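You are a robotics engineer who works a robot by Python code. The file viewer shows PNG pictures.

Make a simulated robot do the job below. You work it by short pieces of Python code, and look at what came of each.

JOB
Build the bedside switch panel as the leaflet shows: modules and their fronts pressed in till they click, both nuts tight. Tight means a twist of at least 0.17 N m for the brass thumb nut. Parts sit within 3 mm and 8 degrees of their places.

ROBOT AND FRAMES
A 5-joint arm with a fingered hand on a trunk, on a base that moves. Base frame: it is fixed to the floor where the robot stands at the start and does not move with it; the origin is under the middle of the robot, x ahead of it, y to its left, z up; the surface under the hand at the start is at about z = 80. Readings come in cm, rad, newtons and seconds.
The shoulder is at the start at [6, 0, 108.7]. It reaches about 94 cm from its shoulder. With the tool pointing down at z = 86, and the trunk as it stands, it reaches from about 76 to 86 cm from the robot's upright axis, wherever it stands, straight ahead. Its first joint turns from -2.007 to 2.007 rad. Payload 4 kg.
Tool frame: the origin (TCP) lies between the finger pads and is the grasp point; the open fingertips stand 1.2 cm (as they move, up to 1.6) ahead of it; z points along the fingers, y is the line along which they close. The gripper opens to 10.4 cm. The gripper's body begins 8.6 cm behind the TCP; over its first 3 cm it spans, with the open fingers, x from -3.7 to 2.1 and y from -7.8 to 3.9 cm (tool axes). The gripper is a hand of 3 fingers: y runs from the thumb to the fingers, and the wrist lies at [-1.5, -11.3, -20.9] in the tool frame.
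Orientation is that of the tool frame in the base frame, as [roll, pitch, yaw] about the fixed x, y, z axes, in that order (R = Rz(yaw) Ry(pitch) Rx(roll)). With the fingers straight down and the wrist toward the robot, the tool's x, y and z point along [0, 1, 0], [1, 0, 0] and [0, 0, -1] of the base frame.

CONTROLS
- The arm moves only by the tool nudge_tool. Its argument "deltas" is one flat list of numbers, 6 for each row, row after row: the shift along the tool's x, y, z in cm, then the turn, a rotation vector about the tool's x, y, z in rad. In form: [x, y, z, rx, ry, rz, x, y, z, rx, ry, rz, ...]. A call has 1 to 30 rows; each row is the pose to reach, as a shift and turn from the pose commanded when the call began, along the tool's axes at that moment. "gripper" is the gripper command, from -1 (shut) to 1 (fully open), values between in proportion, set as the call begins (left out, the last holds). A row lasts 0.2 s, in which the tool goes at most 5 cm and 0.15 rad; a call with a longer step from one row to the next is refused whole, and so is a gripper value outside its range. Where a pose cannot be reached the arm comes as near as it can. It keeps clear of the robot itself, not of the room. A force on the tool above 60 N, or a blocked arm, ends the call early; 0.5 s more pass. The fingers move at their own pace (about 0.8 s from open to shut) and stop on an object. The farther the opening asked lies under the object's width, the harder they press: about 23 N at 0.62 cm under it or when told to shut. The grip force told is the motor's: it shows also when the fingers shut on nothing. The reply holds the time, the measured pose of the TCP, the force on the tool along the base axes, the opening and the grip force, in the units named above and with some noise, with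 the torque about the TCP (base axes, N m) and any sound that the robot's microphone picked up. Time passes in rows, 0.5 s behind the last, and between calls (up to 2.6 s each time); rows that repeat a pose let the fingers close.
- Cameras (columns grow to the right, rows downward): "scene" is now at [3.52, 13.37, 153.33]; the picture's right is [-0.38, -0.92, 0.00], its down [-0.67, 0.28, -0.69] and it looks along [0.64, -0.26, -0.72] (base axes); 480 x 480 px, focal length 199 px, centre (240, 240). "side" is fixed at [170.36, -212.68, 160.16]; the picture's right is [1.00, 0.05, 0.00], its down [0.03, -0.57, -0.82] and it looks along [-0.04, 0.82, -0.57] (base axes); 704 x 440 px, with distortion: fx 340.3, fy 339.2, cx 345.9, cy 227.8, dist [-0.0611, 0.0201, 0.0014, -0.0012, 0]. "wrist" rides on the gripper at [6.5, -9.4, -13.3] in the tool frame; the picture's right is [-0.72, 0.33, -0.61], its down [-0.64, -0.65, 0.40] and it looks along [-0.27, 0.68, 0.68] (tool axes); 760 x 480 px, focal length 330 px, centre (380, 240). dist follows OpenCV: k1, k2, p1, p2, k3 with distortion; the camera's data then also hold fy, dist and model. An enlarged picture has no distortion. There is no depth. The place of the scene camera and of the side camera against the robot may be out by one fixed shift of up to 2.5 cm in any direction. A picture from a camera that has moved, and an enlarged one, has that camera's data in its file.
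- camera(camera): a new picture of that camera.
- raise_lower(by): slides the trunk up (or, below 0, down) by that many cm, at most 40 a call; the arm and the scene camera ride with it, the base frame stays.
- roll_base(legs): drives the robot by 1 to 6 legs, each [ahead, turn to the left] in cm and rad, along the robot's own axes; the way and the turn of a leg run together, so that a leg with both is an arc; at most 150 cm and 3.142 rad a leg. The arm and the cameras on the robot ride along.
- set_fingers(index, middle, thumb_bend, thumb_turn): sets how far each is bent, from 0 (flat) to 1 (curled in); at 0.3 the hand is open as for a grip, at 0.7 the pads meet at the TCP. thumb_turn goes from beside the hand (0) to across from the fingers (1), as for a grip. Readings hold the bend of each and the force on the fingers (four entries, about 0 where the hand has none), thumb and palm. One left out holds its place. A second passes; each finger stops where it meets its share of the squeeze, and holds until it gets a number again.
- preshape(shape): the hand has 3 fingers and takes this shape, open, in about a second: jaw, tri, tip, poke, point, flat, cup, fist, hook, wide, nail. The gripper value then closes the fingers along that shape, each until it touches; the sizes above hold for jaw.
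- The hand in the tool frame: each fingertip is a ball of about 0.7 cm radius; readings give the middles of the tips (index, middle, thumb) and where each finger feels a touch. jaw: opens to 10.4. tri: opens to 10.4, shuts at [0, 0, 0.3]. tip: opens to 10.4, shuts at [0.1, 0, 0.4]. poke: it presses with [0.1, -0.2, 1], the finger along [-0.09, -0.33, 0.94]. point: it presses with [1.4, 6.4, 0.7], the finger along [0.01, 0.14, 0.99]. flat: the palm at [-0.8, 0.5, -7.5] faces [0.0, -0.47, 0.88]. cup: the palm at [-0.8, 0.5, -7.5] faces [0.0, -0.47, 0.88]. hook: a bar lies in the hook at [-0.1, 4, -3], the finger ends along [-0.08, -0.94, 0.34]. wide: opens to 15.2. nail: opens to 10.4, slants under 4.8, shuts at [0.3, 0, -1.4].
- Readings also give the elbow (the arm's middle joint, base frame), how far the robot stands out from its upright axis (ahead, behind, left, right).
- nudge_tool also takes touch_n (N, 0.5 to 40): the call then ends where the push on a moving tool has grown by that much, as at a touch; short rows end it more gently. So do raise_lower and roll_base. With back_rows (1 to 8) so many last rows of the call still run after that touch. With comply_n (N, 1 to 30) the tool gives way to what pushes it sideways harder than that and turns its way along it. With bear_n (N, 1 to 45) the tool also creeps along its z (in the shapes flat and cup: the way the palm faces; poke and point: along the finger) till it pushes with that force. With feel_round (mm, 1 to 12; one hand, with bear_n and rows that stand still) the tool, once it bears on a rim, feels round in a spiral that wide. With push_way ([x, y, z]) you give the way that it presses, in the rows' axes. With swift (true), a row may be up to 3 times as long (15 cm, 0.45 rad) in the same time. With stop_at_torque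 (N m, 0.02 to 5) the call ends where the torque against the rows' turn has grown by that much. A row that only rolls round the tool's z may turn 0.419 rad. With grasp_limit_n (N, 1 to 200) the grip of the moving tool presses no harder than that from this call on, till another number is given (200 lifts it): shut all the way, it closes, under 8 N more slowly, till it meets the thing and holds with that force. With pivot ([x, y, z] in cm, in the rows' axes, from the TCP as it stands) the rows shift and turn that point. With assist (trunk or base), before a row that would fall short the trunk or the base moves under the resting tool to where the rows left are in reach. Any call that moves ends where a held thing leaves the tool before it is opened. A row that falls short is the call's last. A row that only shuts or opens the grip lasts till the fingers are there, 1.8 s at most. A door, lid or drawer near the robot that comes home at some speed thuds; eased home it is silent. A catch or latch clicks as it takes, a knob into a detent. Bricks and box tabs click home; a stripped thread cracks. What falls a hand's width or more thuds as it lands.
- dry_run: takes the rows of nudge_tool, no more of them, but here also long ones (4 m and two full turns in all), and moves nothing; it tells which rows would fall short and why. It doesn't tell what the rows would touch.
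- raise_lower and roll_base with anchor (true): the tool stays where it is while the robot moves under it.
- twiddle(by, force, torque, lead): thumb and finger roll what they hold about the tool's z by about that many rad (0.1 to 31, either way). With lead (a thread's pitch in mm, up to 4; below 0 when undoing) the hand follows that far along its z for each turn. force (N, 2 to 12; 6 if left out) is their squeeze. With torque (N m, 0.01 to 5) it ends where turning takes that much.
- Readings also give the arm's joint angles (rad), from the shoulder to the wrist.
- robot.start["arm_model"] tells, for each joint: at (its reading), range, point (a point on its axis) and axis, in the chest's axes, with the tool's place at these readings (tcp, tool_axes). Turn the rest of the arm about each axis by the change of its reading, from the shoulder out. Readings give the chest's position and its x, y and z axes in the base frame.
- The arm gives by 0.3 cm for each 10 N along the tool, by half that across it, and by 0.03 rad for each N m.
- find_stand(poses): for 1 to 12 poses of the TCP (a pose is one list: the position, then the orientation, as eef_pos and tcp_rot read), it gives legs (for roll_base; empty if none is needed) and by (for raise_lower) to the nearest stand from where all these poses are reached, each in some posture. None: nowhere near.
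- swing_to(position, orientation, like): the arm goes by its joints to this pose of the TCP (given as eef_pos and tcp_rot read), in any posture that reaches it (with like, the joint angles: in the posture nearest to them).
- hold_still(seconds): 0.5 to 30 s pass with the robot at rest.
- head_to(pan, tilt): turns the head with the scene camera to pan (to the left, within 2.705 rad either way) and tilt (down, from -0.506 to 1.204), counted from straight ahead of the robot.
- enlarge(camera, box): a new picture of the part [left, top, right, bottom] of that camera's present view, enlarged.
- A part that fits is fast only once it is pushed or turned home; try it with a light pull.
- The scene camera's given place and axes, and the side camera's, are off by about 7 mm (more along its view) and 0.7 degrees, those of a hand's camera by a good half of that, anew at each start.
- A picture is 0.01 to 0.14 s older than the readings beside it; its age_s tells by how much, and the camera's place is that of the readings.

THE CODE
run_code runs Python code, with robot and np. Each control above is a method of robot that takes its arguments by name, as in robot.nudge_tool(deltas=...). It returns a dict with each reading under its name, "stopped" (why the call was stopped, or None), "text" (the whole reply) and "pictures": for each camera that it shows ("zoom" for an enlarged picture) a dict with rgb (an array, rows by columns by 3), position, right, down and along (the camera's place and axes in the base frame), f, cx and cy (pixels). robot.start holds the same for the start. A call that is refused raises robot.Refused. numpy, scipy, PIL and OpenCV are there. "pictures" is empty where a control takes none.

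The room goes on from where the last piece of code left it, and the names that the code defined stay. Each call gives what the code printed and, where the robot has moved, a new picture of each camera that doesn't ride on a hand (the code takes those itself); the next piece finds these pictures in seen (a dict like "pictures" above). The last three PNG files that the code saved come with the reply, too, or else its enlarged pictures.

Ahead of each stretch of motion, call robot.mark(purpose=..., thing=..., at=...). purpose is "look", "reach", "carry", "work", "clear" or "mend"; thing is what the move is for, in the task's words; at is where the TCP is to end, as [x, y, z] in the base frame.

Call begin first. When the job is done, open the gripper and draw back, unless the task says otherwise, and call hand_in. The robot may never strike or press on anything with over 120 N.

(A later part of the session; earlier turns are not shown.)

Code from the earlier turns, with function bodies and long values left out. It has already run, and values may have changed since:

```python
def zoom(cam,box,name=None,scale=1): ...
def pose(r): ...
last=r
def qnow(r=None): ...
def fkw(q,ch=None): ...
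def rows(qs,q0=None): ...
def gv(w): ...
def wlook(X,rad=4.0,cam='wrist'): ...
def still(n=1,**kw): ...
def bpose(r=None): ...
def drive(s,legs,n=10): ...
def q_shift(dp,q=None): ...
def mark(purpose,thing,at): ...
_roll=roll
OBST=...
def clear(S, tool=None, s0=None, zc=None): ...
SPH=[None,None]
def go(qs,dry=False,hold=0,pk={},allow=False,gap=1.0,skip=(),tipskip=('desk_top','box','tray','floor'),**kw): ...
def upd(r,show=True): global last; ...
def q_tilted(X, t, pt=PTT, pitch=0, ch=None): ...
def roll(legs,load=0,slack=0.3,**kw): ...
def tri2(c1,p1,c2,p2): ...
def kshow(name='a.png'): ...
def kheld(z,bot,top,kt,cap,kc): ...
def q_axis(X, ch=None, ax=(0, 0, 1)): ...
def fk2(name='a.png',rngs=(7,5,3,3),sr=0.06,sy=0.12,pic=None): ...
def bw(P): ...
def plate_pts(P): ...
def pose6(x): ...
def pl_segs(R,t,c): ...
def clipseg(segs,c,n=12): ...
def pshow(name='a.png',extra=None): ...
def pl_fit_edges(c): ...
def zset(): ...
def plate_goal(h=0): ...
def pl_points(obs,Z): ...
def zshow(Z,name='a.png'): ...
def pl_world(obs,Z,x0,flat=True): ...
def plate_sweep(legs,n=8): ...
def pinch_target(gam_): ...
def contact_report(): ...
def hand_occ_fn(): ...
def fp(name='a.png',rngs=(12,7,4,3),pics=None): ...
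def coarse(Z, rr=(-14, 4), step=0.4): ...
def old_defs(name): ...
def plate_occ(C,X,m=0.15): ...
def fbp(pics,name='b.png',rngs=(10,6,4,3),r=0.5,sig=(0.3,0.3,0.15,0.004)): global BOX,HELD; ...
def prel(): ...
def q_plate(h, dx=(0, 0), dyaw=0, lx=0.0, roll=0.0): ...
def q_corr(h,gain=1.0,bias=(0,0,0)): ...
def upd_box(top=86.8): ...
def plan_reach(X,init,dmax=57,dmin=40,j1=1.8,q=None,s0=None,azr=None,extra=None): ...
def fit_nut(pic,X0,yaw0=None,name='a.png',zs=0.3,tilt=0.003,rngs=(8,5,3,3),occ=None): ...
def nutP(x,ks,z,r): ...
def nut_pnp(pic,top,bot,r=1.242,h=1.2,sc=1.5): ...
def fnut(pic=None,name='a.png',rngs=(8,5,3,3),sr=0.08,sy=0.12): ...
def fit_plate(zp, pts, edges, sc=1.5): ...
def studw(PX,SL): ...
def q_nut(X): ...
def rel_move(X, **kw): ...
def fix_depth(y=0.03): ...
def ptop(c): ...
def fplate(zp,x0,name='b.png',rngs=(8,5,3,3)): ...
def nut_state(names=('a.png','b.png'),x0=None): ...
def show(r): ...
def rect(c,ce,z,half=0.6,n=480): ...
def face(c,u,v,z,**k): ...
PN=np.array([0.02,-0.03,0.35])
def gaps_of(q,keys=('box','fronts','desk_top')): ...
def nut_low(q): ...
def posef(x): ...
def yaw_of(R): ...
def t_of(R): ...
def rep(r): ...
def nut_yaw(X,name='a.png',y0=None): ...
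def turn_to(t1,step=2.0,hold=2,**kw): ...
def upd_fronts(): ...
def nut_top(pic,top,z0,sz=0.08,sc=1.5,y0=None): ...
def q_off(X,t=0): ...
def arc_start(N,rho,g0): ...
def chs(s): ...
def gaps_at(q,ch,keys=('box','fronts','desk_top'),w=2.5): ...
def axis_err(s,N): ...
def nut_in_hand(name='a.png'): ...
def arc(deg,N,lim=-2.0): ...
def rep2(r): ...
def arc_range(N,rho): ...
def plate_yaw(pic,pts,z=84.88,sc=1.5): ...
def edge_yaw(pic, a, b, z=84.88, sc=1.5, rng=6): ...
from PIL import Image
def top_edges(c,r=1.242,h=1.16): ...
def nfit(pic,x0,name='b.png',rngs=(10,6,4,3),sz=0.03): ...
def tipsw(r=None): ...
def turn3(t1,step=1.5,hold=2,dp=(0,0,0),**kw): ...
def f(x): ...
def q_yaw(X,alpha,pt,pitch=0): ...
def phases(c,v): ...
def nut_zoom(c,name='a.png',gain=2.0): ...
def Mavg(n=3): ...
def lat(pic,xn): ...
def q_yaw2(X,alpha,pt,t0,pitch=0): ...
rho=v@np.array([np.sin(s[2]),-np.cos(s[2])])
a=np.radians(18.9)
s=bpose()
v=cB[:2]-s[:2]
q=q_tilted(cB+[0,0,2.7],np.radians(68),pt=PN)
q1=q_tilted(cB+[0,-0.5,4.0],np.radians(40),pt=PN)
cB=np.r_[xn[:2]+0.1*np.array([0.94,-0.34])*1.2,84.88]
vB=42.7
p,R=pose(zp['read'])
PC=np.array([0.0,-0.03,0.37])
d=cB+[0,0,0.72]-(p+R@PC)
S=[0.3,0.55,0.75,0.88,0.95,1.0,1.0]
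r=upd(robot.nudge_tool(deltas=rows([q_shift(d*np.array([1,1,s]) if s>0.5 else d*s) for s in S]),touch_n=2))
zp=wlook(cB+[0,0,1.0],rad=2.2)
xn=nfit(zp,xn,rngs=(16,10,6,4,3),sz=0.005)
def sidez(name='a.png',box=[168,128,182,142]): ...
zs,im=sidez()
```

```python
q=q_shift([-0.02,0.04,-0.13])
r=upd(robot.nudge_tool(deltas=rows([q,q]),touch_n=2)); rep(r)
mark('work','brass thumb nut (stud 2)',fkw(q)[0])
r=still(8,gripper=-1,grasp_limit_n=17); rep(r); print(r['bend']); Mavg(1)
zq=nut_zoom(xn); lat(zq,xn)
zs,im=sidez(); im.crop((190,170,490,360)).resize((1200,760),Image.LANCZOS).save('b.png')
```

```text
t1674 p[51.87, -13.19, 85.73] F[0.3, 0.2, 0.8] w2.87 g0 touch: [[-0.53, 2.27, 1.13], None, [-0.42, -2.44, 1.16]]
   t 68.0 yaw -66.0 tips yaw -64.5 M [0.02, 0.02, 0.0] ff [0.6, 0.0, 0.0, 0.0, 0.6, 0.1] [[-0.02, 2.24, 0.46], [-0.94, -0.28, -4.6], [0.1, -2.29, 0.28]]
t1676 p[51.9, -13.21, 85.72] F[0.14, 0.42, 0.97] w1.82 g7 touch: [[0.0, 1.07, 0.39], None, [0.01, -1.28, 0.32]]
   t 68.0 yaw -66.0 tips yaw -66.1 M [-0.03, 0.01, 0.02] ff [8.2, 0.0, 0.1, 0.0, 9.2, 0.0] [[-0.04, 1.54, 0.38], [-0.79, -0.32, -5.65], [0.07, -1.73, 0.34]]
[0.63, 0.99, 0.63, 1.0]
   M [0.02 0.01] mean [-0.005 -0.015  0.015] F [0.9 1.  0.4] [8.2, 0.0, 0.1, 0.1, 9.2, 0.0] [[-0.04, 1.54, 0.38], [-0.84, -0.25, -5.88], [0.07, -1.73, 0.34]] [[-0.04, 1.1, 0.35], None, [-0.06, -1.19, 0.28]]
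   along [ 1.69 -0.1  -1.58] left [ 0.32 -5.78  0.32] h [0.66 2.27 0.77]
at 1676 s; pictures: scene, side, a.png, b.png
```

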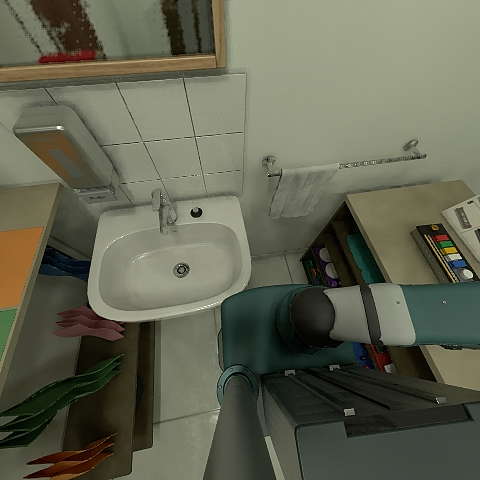

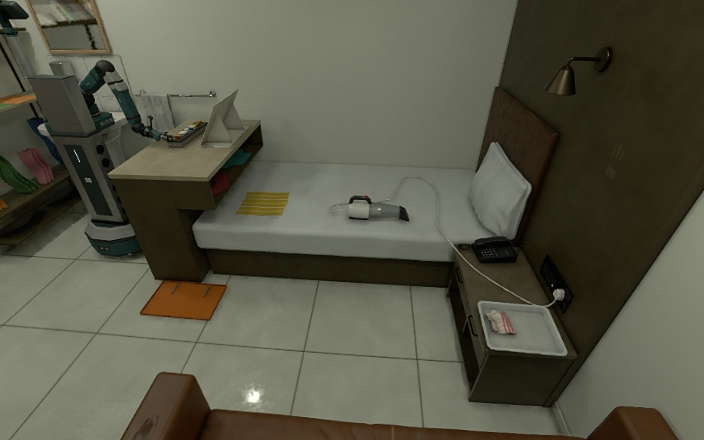

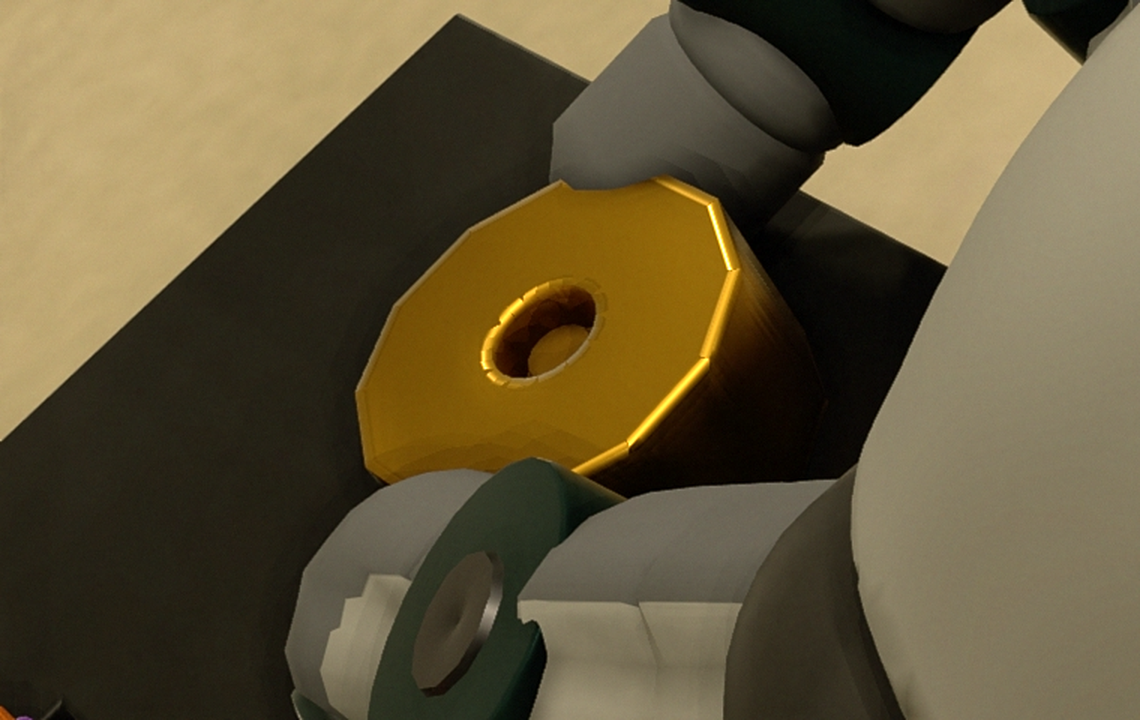

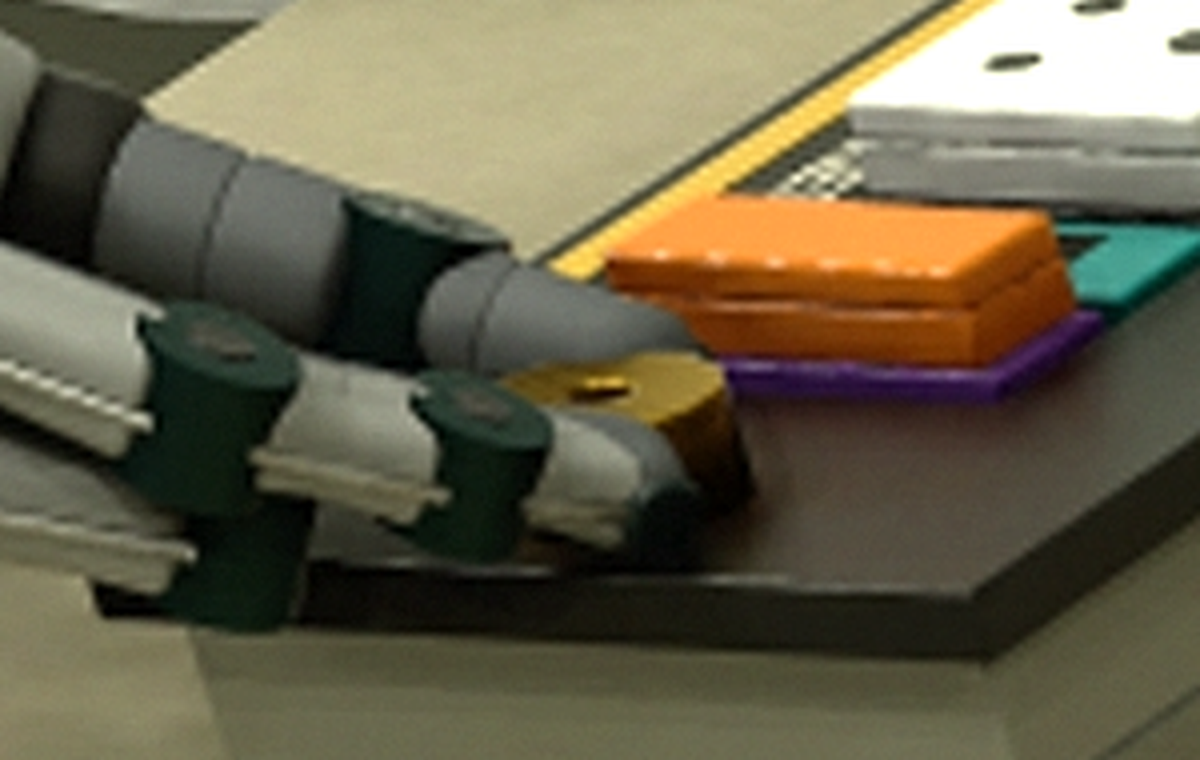

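```python
r=still(8,gripper=-1,grasp_limit_n=17.5); rep(r); print(r['bend'],r['grasp_force']); print(r['text'][-300:])
```

```text
t1678 p[51.9, -13.21, 85.72] F[0.57, 1.19, -0.11] w1.82 g8 touch: [[0.03, 1.06, 0.43], None, [0.03, -1.23, 0.33]]
   t 68.0 yaw -66.0 tips yaw -66.1 M [0.02, -0.01, -0.03] ff [8.1, 0.0, 0.0, 0.0, 9.1, 0.0] [[-0.04, 1.54, 0.38], [-0.84, -0.25, -5.88], [0.07, -1.73, 0.34]]
[0.63, 1.0, 0.63, 1.0] 7.7
]
trunk travel left (down, up): [-58.5, 40.5]
robot x, y, heading: [-9.35, -7.0, 1.468]
stands out: [28.6, 28.6, 32.6, 63.5]
chest position: [-9.1, -6.71, 107.19]
chest axes: [[0.1039, 0.9946, -0.0001], [-0.9946, 0.1039, 0.0001], [0.0001, 0.0001, 1.0]]
head pan, tilt: [-0.098, 1.101]
stops so far: 2
at 1678 s; pictures: scene, side
```

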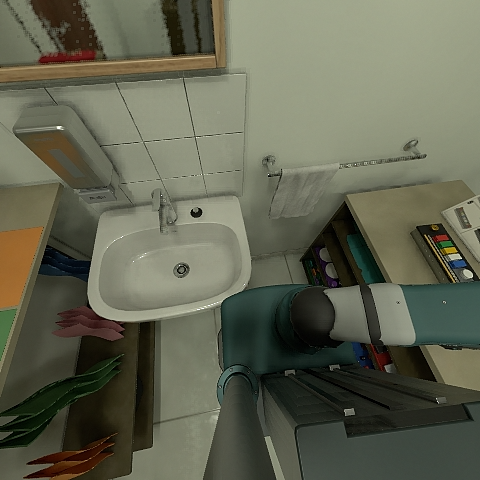

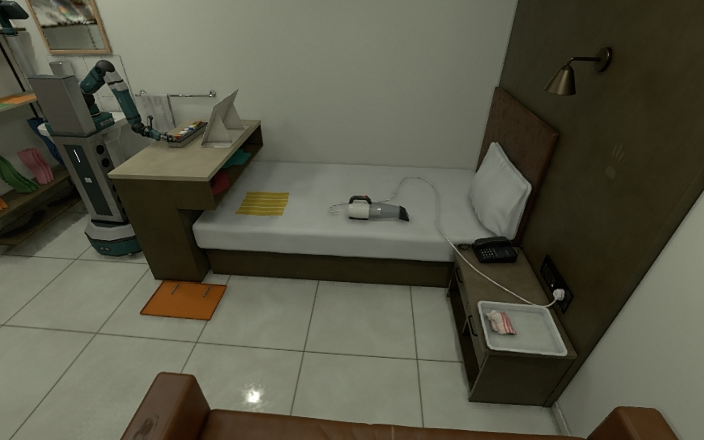

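```python
q0=qnow(); q=q_shift([-0.09,-0.04,0.09])
r=upd(robot.nudge_tool(deltas=rows([q0,q,q]),gripper=gv(2.8))); rep(r)
if max(r['finger forces'])<0.4:
    r=still(8,gripper=-1,grasp_limit_n=17); rep(r); print(r['bend'])
zq=nut_zoom(xn); lat(zq,xn)
```

```text
t1680 p[51.69, -13.4, 85.89] F[-0.1, 0.3, -0.7] w2.53 g0
   t 68.0 yaw -66.1 tips yaw -65.2 M [0.04, 0.02, 0.01] ff [0.0, 0.1, 0.1, 0.1, 0.1, 0.1] [[0.0, 2.09, 0.32], [-0.84, -0.39, -5.06], [0.01, -2.22, 0.25]]
t1682 p[51.7, -13.4, 85.87] F[0.37, 1.42, 0.14] w1.46 g17 touch: [[-0.02, 1.18, 0.35], None, [0.06, -1.19, 0.27]]
   t 68.0 yaw -66.1 tips yaw -64.2 M [-0.04, 0.01, -0.06] ff [15.5, 0.1, 0.0, 0.0, 17.2, 0.0] [[0.08, 1.51, 0.42], [-0.86, -0.29, -5.75], [-0.01, -1.77, 0.34]]
[0.63, 1.0, 0.64, 1.0]
   along [ 1.76 -0.05 -1.52] left [ 0.14 -5.93  0.03] h [0.91 2.35 0.85]
at 1682 s; pictures: scene, side, a.png
```

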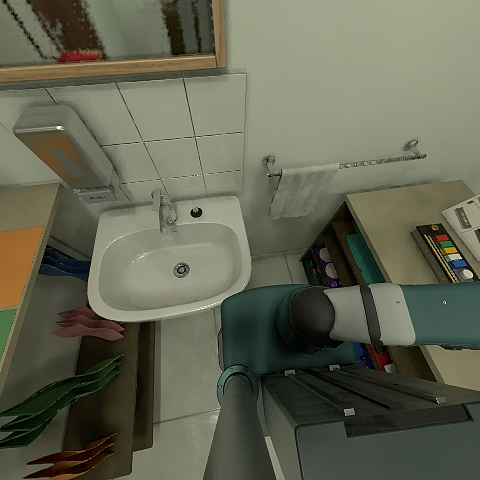

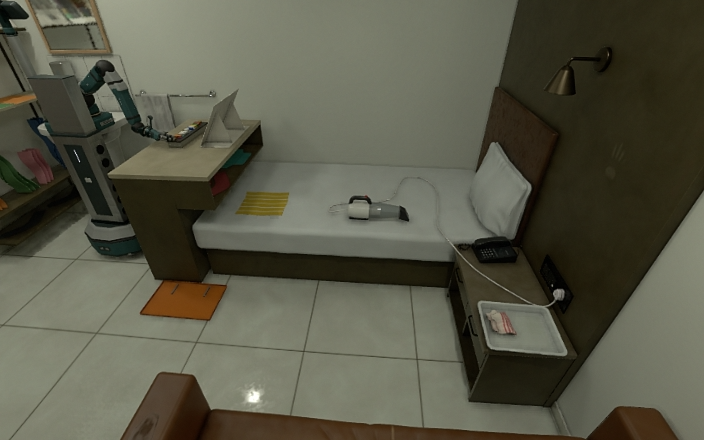

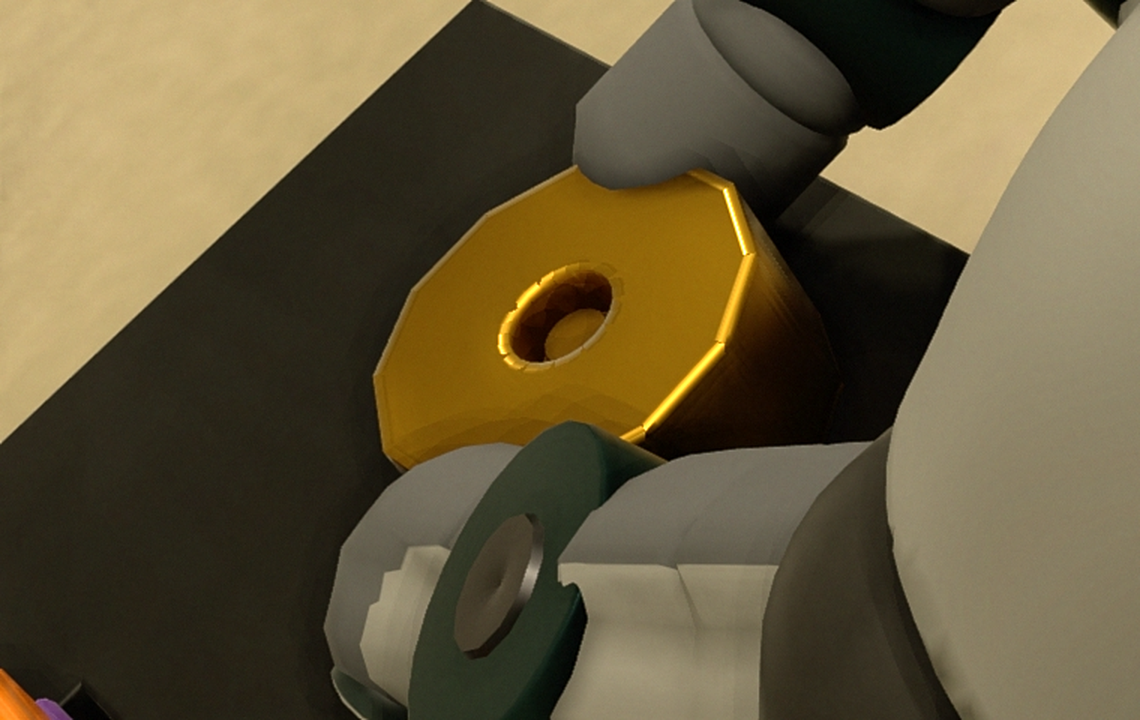

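```python
def arc2(deg,N,lim=0.5,**kw):
    s=bpose(); v=N[:2]-s[:2]; rho=v@np.array([np.sin(s[2]),-np.cos(s[2])]); a=np.radians(deg); L=[[round(rho*a,2),round(-a,4)]]
    SPH[1]=None; G=clear(drive(s,L,6)).reshape(-1,7).min(1); assert G.min()>lim,G
    r=_roll(L,**kw); rep(r); assert not r['stopped']; return r
cB=np.r_[51.95,-13.15,84.88]
r=arc2(5,cB,touch_n=25); Mavg(2)
zq=nut_zoom(cB); lat(zq,cB)
```

```text
t1684 p[51.6, -13.18, 85.8] F[-2.0, -0.4, 2.2] w1.37 g17 touch: [[0.0, 1.23, 0.44], None, [-0.12, -1.24, 0.43]]
base [-8.4  -1.39] 78.9 planned [-8.37 -1.57] 79.0 read [-8.43, -1.33, 1.378]
   t 67.9 yaw -71.1 tips yaw -68.1 M [0.03, 0.02, 0.08] ff [17.4, 0.1, 0.1, 0.0, 17.7, 0.0] [[-0.02, 1.63, 0.42], [-0.86, -0.29, -5.75], [-0.1, -1.64, 0.27]]
   M [0.08 0.03 0.08] mean [0.043 0.023 0.063] F [-0.6 -1.6  0.5] [18.4, 0.0, 0.0, 0.1, 17.0, 0.1] [[-0.02, 1.63, 0.42], [-0.86, -0.29, -5.75], [-0.1, -1.64, 0.27]] [[0.02, 1.28, 0.48], None, [-0.11, -1.12, 0.46]]
   along [ 1.51 -0.41 -1.76] left [ 0.05 -5.98 -0.12] h [0.75 2.3  0.74]
at 1685 s; pictures: scene, side, a.png
```

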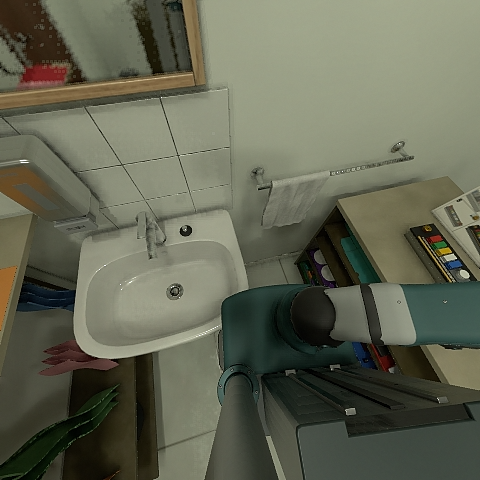

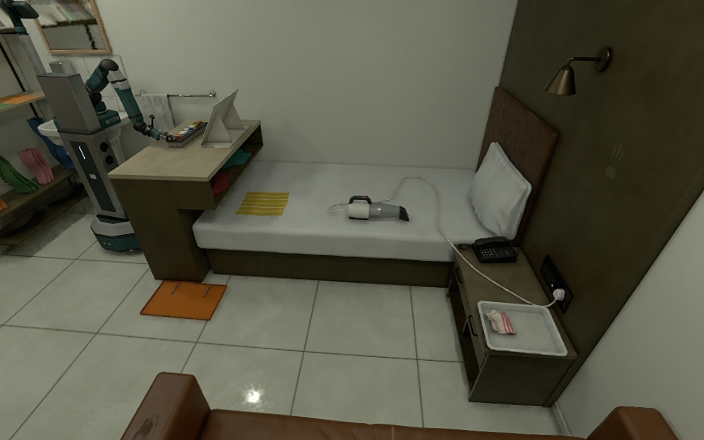

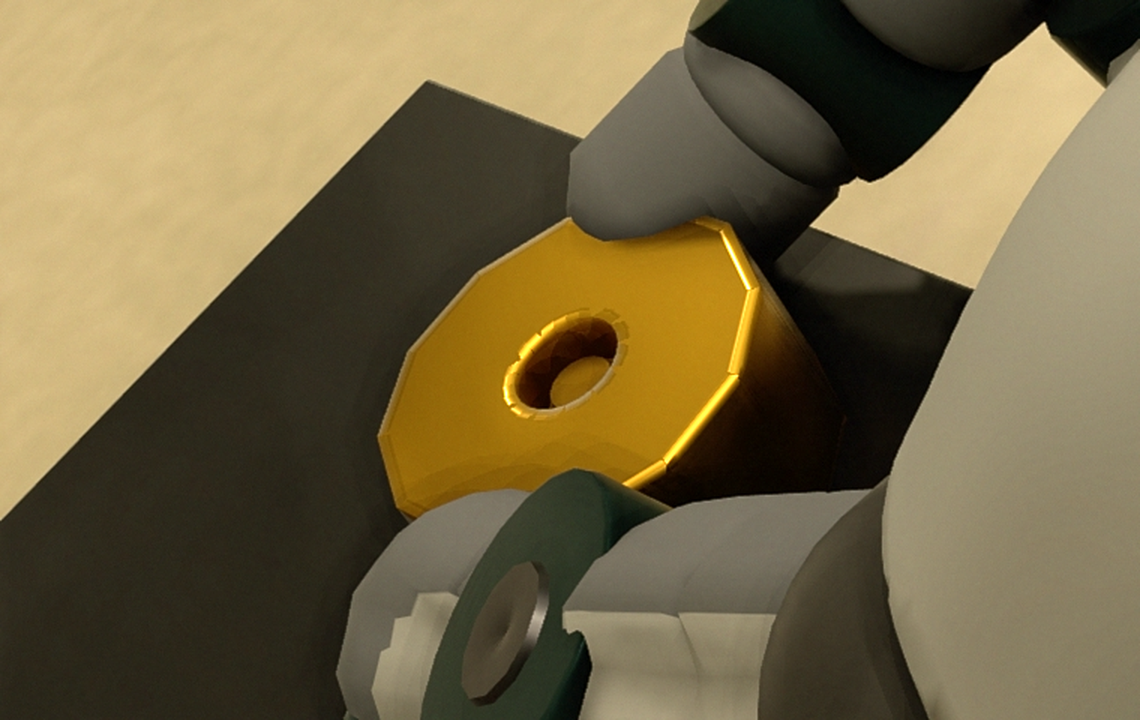

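```python
cB=np.r_[51.85,-13.05,84.88]
r=arc2(4.5,cB,touch_n=25,lim=-0.5); Mavg(2)
zq=nut_zoom(cB); lat(zq,cB)
```

```text
t1686 p[51.66, -13.06, 85.87] F[-0.7, 0.5, 0.5] w1.59 g17 touch: [[-0.01, 1.33, 0.37], None, [-0.11, -1.08, 0.33]]
base [-7.24  3.28] 74.4 planned [-7.28  3.24] 74.5 read [-7.31, 3.38, 1.299]
   t 67.9 yaw -75.5 tips yaw -72.3 M [0.05, -0.02, 0.14] ff [18.1, 0.0, 0.1, 0.0, 19.4, 0.0] [[-0.02, 1.63, 0.42], [-0.81, -0.15, -5.92], [-0.07, -1.54, 0.25]]
   M [0.14 0.09 0.1 ] mean [0.007 0.003 0.11 ] F [-1.3 -2.3  0.2] [19.5, 0.0, 0.0, 0.0, 17.5, 0.0] [[0.05, 1.7, 0.36], [-0.81, -0.15, -5.92], [-0.15, -1.5, 0.17]] [[-0.04, 1.32, 0.42], None, [-0.11, -0.98, 0.32]]
   along [ 1.67 -0.18 -1.53] left [ 0.14 -6.   -0.11] h [0.97 2.54 0.86]
at 1687 s; pictures: scene, side, a.png
```

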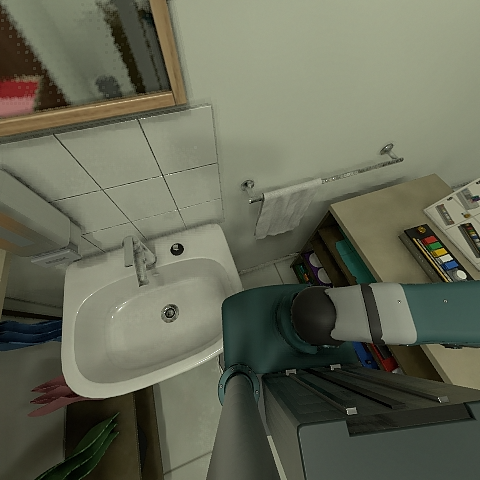

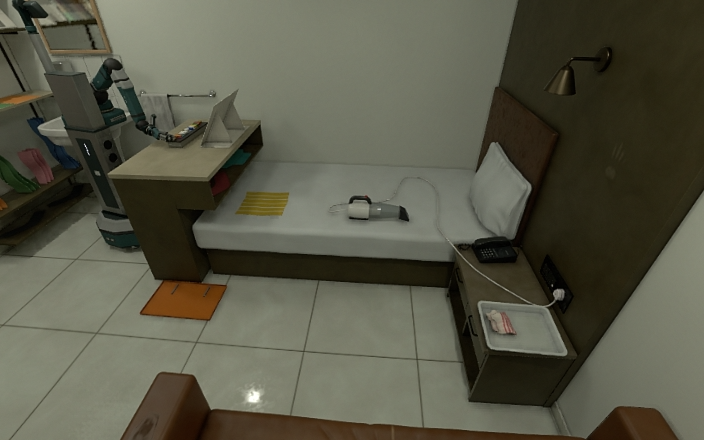

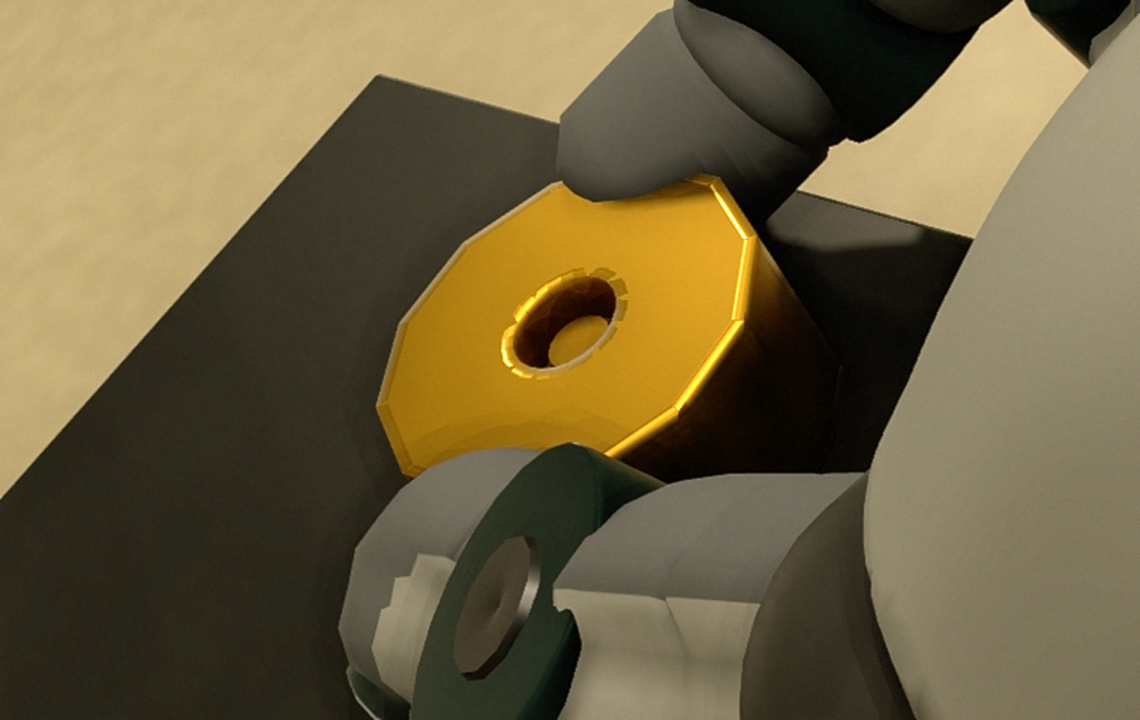

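```python
top={-1:(465,242),-2:(399,325),-3:(376,405),-4:(402,472),2:(718,177),3:(756,237),4:(744,320),5:(680,414)}
xq=nut_top(zq,top,84.95,sz=0.05)
print(edge_yaw(zq,(5,492),(372,80)),edge_yaw(zq,(385,76),(555,122)),edge_yaw(zq,(805,193),(968,238)))
lat(zq,xq); phases(xq,np.degrees(xq[3]))
zs,im=sidez(); im.crop((190,170,490,360)).resize((1200,760),Image.LANCZOS).save('b.png')
```

```text
nut [ 51.816 -13.079  85.022] vertex 0 at -46.7 res 0.90
-3.7245855867385984 -3.5084123720108096 -3.932582313204591
   along [ 1.65 -0.2  -1.55] left [ 0.18 -5.96 -0.07] h [0.97 2.54 0.86]
   heights [0.97 2.54 0.86] radii [1.66 5.96 1.56] phase [ 7.8 29.4  3.8]
at 1687 s; pictures: b.png
```

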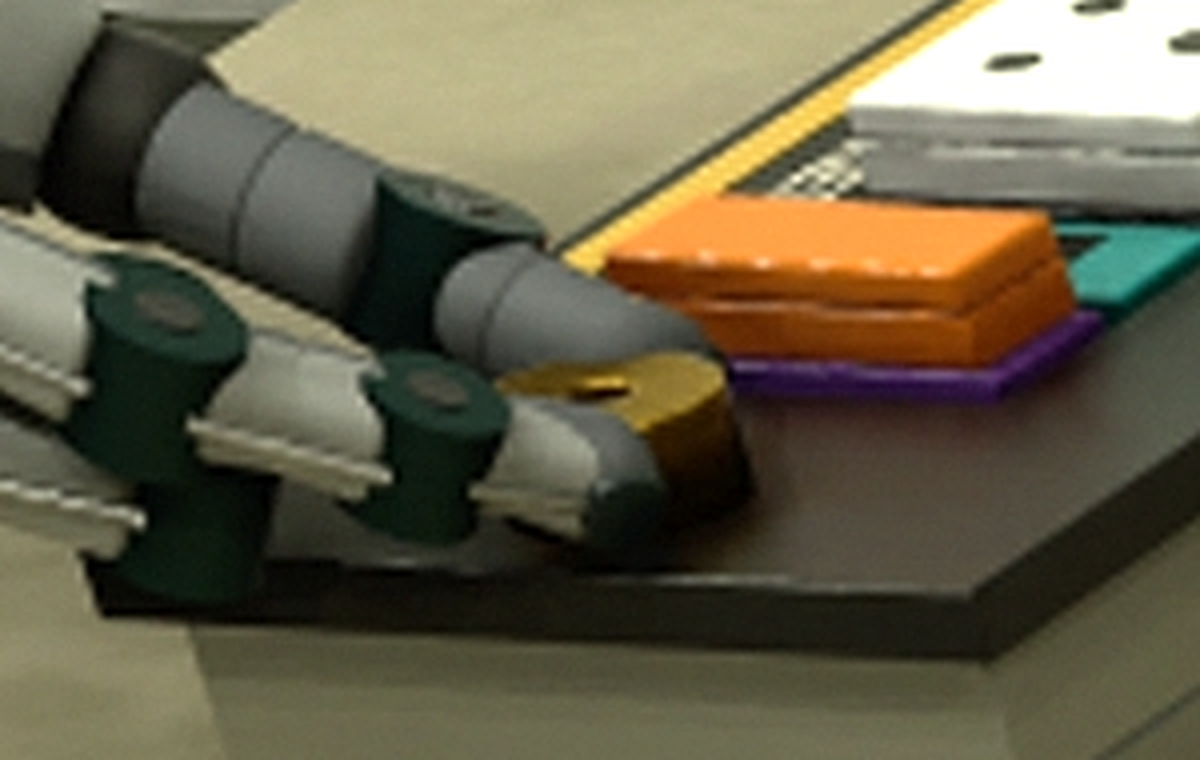

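```python
T=np.array(last['fingertips']); PV=(T[0]+T[2])/2
r=turn3(73,step=0.5,hold=1,dp=(2.1,0,0.0)); Mavg(3)
cB=np.r_[53.9,-13.05,84.88]; zq=nut_zoom(cB); lat(zq,cB)
```

```text
t1690 p[53.87, -12.98, 85.74] F[-2.9, -0.4, -0.5] w1.57 g17 touch: [[0.01, 1.2, 0.48], None, [0.0, -1.09, 0.38]]
   t 72.9 yaw -75.4 tips yaw -71.6 M [0.02, 0.03, 0.16] ff [17.3, 0.0, 0.1, 0.0, 18.1, 0.1] [[-0.07, 1.58, 0.45], [-0.81, -0.15, -5.92], [-0.05, -1.63, 0.22]]
   M [0.16 0.18 0.17 0.14] mean [0.03  0.018 0.162] F [-3.  0. -0.] [17.2, 0.0, 0.0, 0.1, 18.3, 0.0] [[-0.07, 1.58, 0.45], [-0.81, -0.15, -5.92], [-0.05, -1.63, 0.22]] [[0.05, 1.22, 0.44], None, [-0.05, -1.1, 0.5]]
   along [ 1.51 -0.22 -1.7 ] left [ 0.41 -5.9   0.19] h [0.65 1.82 0.73]
at 1691 s; pictures: scene, side, a.png
```

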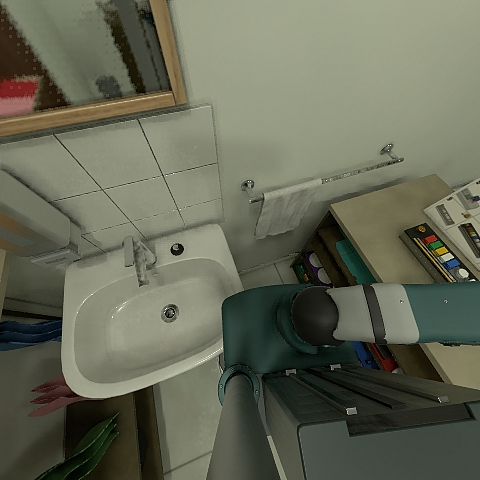

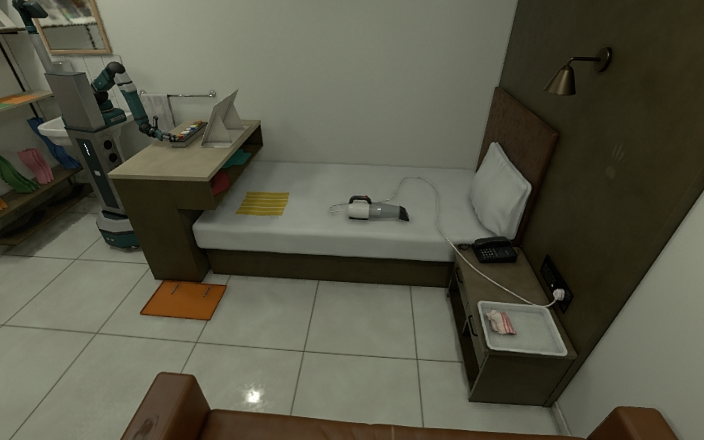

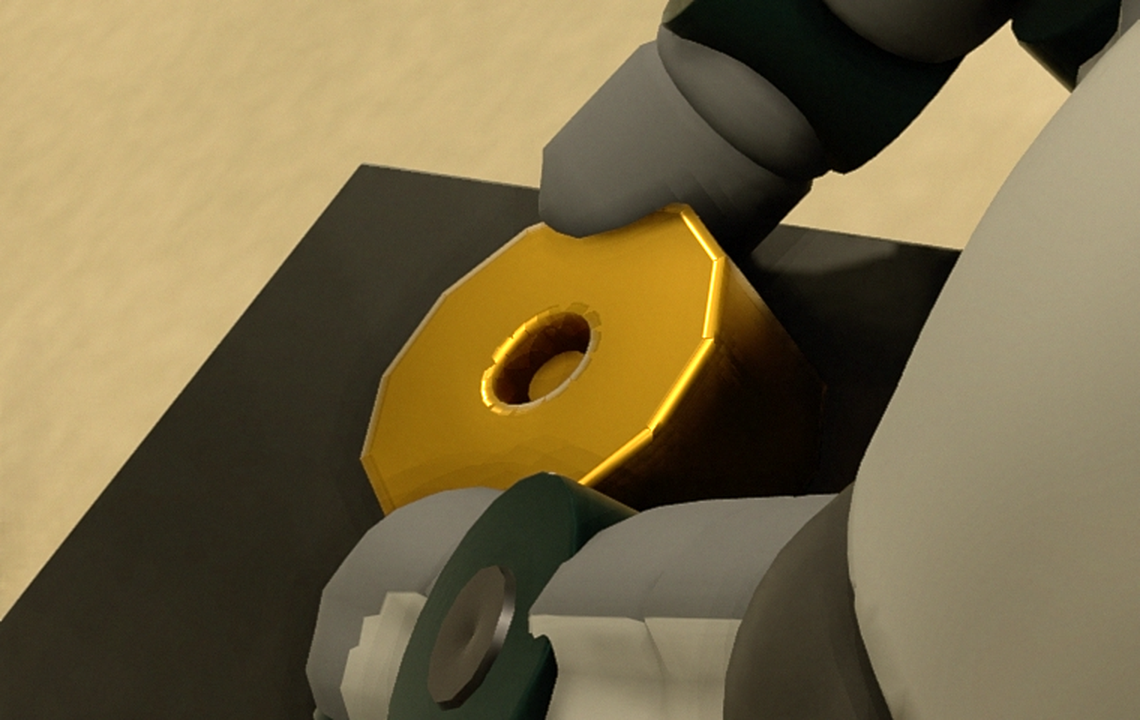

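```python
p,R=fkw(qnow()); a0=yaw_of(R)
path=[q_tilted(p+R@PV+np.array([2.2,-0.1,0.04])*s,np.radians(73),pt=PV,pitch=-np.arcsin(R[2,1])) for s in np.linspace(0,1,10)[1:]]; path.append(path[-1])
r=upd(robot.nudge_tool(deltas=rows(path))); rep(r); Mavg(3)
cB=np.r_[56.1,-13.1,84.88]; zq=nut_zoom(cB); lat(zq,cB)
```

```text
t1693 p[55.99, -12.96, 85.81] F[-3.0, 0.2, 0.0] w1.58 g17 touch: [[0.06, 1.18, 0.4], None, [0.02, -1.06, 0.34]]
   t 72.9 yaw -74.6 tips yaw -73.4 M [-0.03, 0.01, 0.22] ff [17.2, 0.0, 0.1, 0.0, 18.5, 0.0] [[-0.07, 1.58, 0.45], [-0.81, -0.15, -5.92], [-0.03, -1.58, 0.37]]
   M [0.22 0.22 0.22 0.21] mean [-0.018  0.012  0.218] F [-2.4  0.7  0. ] [17.0, 0.0, 0.0, 0.1, 18.6, 0.0] [[-0.07, 1.58, 0.45], [-0.81, -0.15, -5.92], [-0.03, -1.58, 0.37]] [[0.02, 1.22, 0.24], None, [-0.08, -1.12, 0.36]]
   along [ 1.42 -0.31 -1.74] left [ 0.34 -5.97  0.28] h [0.73 1.9  0.79]
at 1695 s; pictures: scene, side, a.png
```

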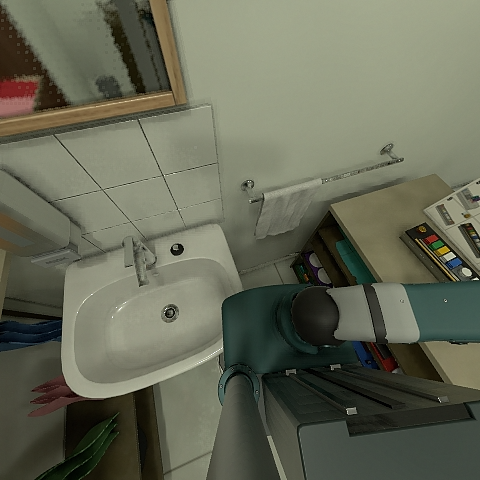

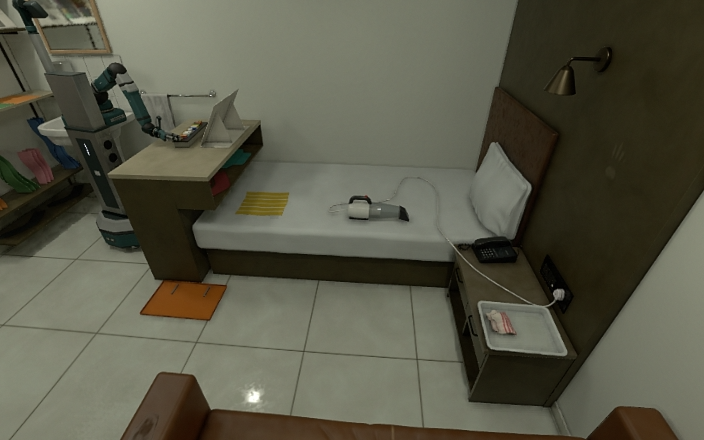

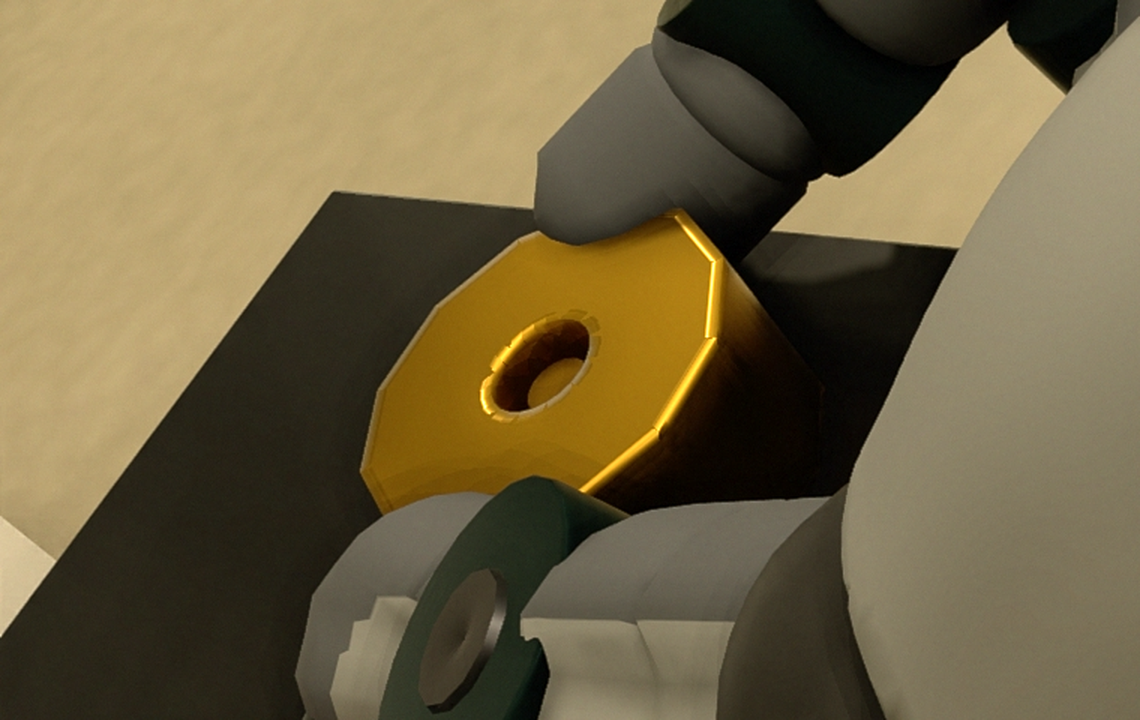

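```python
top={0:(520,239),-1:(437,304),-2:(378,389),-3:(360,470),2:(680,210),3:(719,260),4:(716,338),5:(660,431)}
xq=nut_top(zq,top,84.95,sz=0.05)
print(edge_yaw(zq,(5,632),(328,197)),edge_yaw(zq,(340,191),(530,208)),edge_yaw(zq,(780,232),(952,248)))
lat(zq,xq); phases(xq,np.degrees(xq[3]))
zs=zoom('side',[160,110,220,160]); Image.fromarray(np.clip(zs['rgb']*1.6,0,255).astype(np.uint8)).resize((1100,688),Image.LANCZOS).save('b.png')
print(OBST['leaf1'],OBST['leaf2'],OBST['leaf3'])
```

```text
nut [ 56.146 -12.893  84.897] vertex 0 at -41.7 res 0.81
2.863808257337439 2.7954894467154645 2.285518196957213
   along [ 1.6  -0.13 -1.56] left [ 0.24 -6.06  0.18] h [0.73 1.9  0.79]
   heights [0.73 1.9  0.79] radii [1.62 6.07 1.57] phase [ 5.5 25.8 20.5]
([(67, -14), (88, -14), (88, 31), (69.5, 31)], 80, 86) ([(70, -14), (88, -14), (88, 31), (72.5, 31)], 86, 96) ([(75, -14), (88, -14), (88, 31), (77.5, 31)], 96, 108)
at 1695 s; pictures: b.png
```

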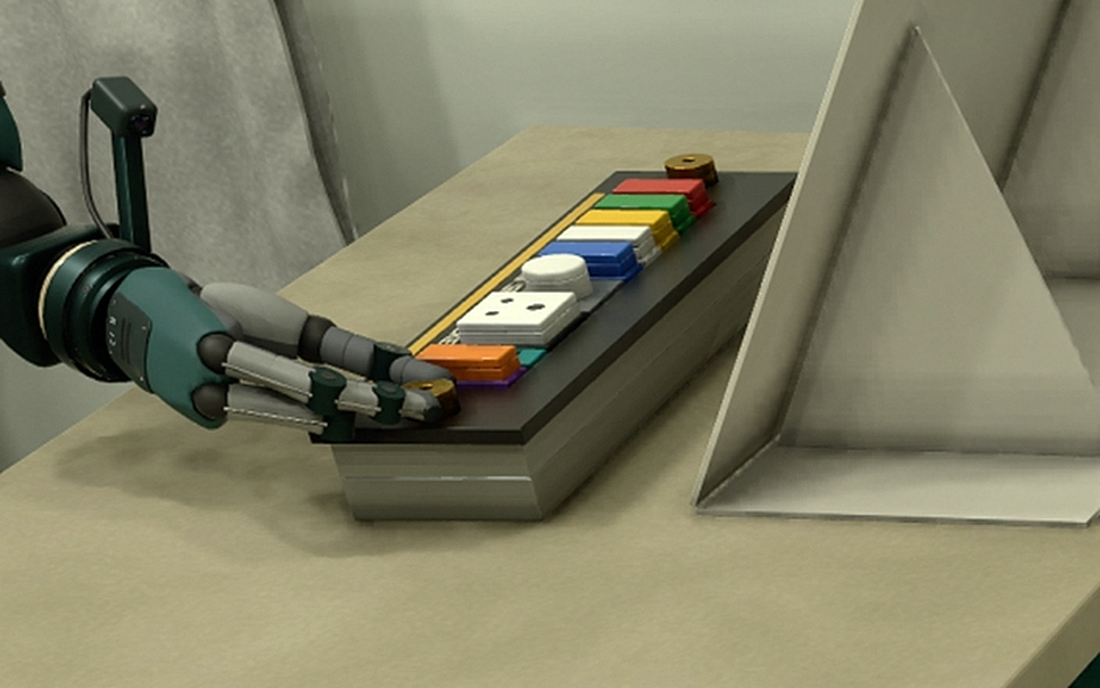

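```python
p,R=fkw(qnow())
path=[q_tilted(p+R@PV+np.array([1.3,0.0,0.0])*s,np.radians(73),pt=PV,pitch=-np.arcsin(R[2,1])) for s in np.linspace(0,1,7)[1:]]; path.append(path[-1])
r=upd(robot.nudge_tool(deltas=rows(path))); rep(r); Mavg(2)
cB=np.r_[57.4,-12.9,84.88]; zq=nut_zoom(cB); lat(zq,cB)
```

```text
t1696 p[57.34, -12.92, 85.73] F[-3.5, -0.3, -1.0] w1.58 g17 touch: [[0.07, 1.35, 0.35], None, [-0.07, -1.06, 0.39]]
   t 72.9 yaw -74.2 tips yaw -73.0 M [-0.04, 0.02, 0.21] ff [17.7, 0.0, 0.0, 0.1, 19.0, 0.1] [[-0.07, 1.58, 0.45], [-0.81, -0.15, -5.92], [-0.03, -1.58, 0.37]]
   M [0.21 0.17 0.2 ] mean [-0.023  0.017  0.193] F [-3.1 -0.1 -0.1] [17.6, 0.0, 0.0, 0.1, 19.1, 0.0] [[-0.07, 1.58, 0.45], [-0.81, -0.15, -5.92], [-0.03, -1.58, 0.37]] [[0.03, 1.31, 0.34], None, [0.02, -1.07, 0.4]]
   along [ 1.59 -0.14 -1.57] left [ 0.34 -5.96  0.28] h [0.65 1.82 0.71]
at 1697 s; pictures: scene, side, a.png
```

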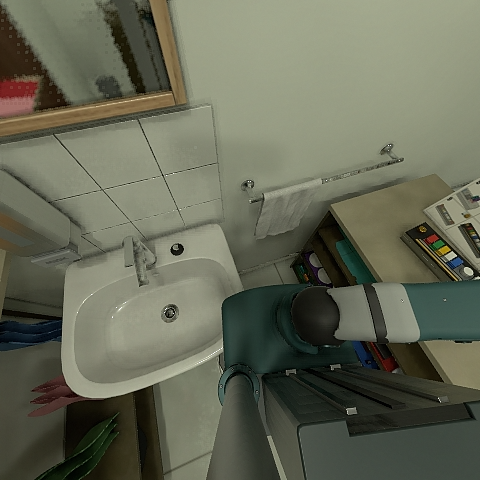

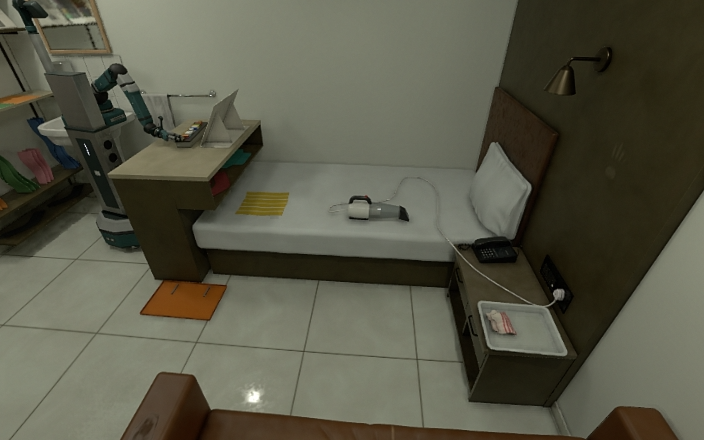

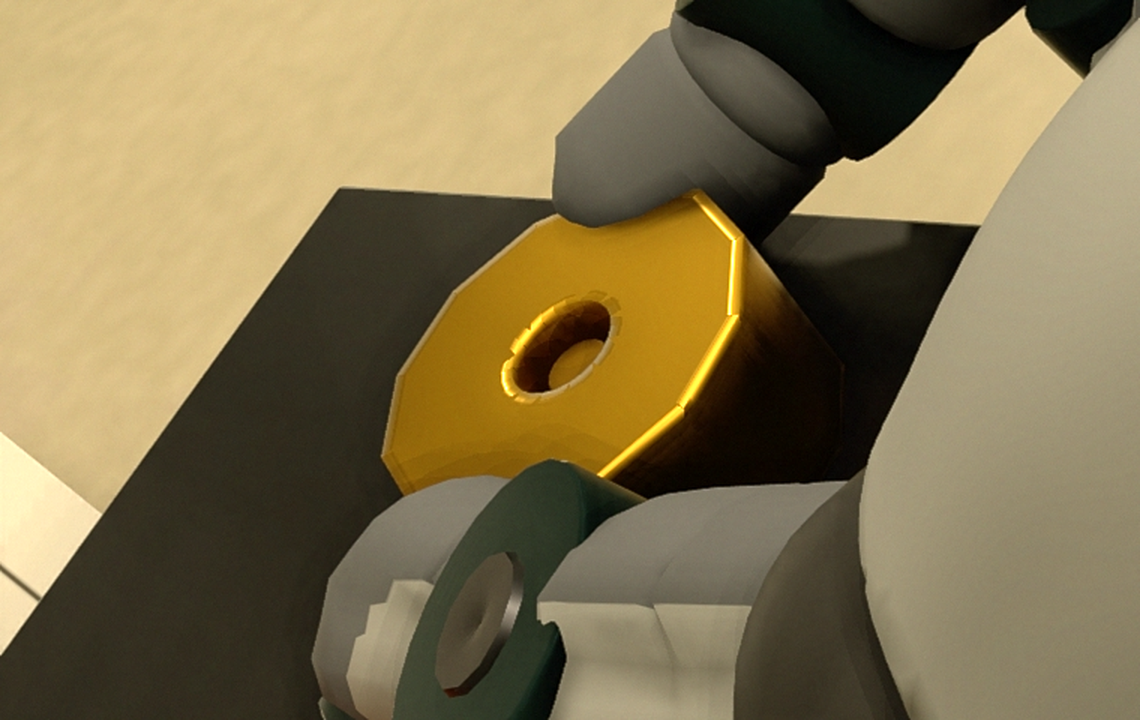

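```python
top={0:(536,223),-1:(453,291),-2:(397,377),-3:(382,456),2:(699,189),3:(742,237),4:(738,316),5:(683,408)}
xq=nut_top(zq,top,84.92,sz=0.05)
print(edge_yaw(zq,(5,652),(335,193)),edge_yaw(zq,(346,187),(550,199)),edge_yaw(zq,(800,214),(975,226)))
lat(zq,xq); phases(xq,np.degrees(xq[3])); Mavg(4)
```

```text
nut [ 57.433 -12.859  84.857] vertex 0 at -39.7 res 0.54
4.982289279363783 4.9513862155373545 4.521283149334494
   along [ 1.62 -0.11 -1.54] left [ 0.3  -6.    0.24] h [0.65 1.82 0.71]
   heights [0.65 1.82 0.71] radii [1.65 6.01 1.56] phase [ 5.9 24.4 16.7]
   M [0.2  0.18 0.21 0.2  0.2 ] mean [-0.004  0.012  0.198] F [-3.   0.2  0.1] [17.6, 0.1, 0.0, 0.0, 18.9, 0.0] [[-0.07, 1.58, 0.45], [-0.81, -0.15, -5.92], [-0.03, -1.58, 0.37]] [[-0.02, 1.27, 0.33], None, [-0.02, -1.13, 0.43]]
at 1699 s; pictures: scene, side
```

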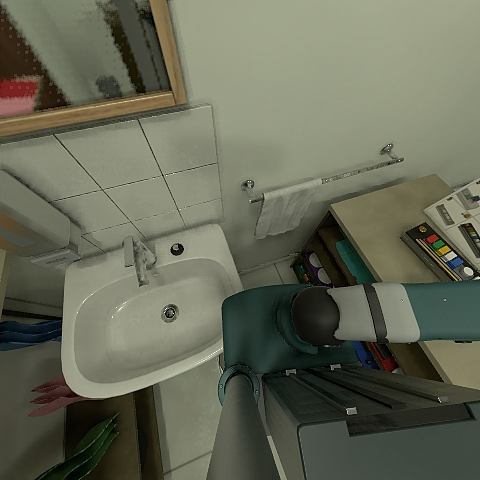

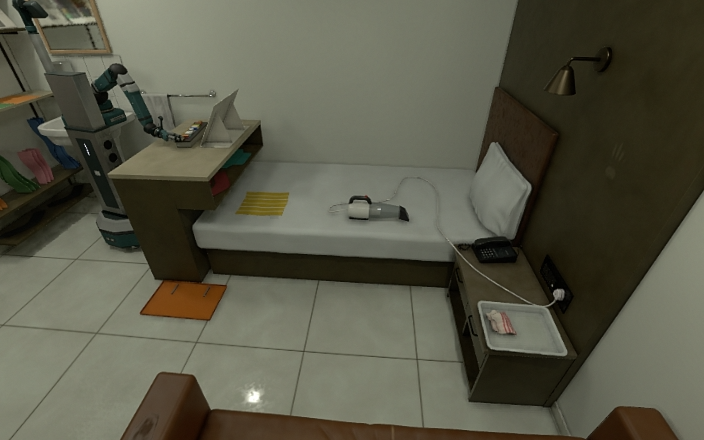

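```python
p,R=fkw(qnow()); X0=p+R@PV; d=np.array([52.6-57.43,-9.3+12.86,0.03]); mark('mend','switch panel',p+d)
path=[]
for s in np.linspace(0,1,15)[1:]:
    u=s*s*(3-2*s); path.append(q_tilted(X0+d*np.array([1-(1-u)**1.3,u**1.3,u]),np.radians(73),pt=PV,pitch=-np.arcsin(R[2,1])))
r=upd(robot.nudge_tool(deltas=rows(path))); rep(r)
cB=np.r_[52.6,-9.3,84.88]; zq=wlook(cB+[0,0,1],rad=3.5); Image.fromarray(np.clip(zq['rgb']*1.6,0,255).astype(np.uint8)).resize((1140,720),Image.LANCZOS).save('a.png')
```

```text
t1702 p[52.47, -9.81, 85.69] F[-0.3, -3.9, -0.6] w1.53 g17 touch: [[0.03, 1.24, 0.32], None, [0.15, -1.13, 0.26]]
   t 73.1 yaw -73.2 tips yaw -70.6 M [-0.09, -0.01, -0.08] ff [18.2, 0.1, 0.0, 0.0, 14.6, 0.1] [[-0.07, 1.58, 0.45], [-0.81, -0.15, -5.92], [0.06, -1.59, 0.26]]
at 1703 s; pictures: scene, side, a.png
```

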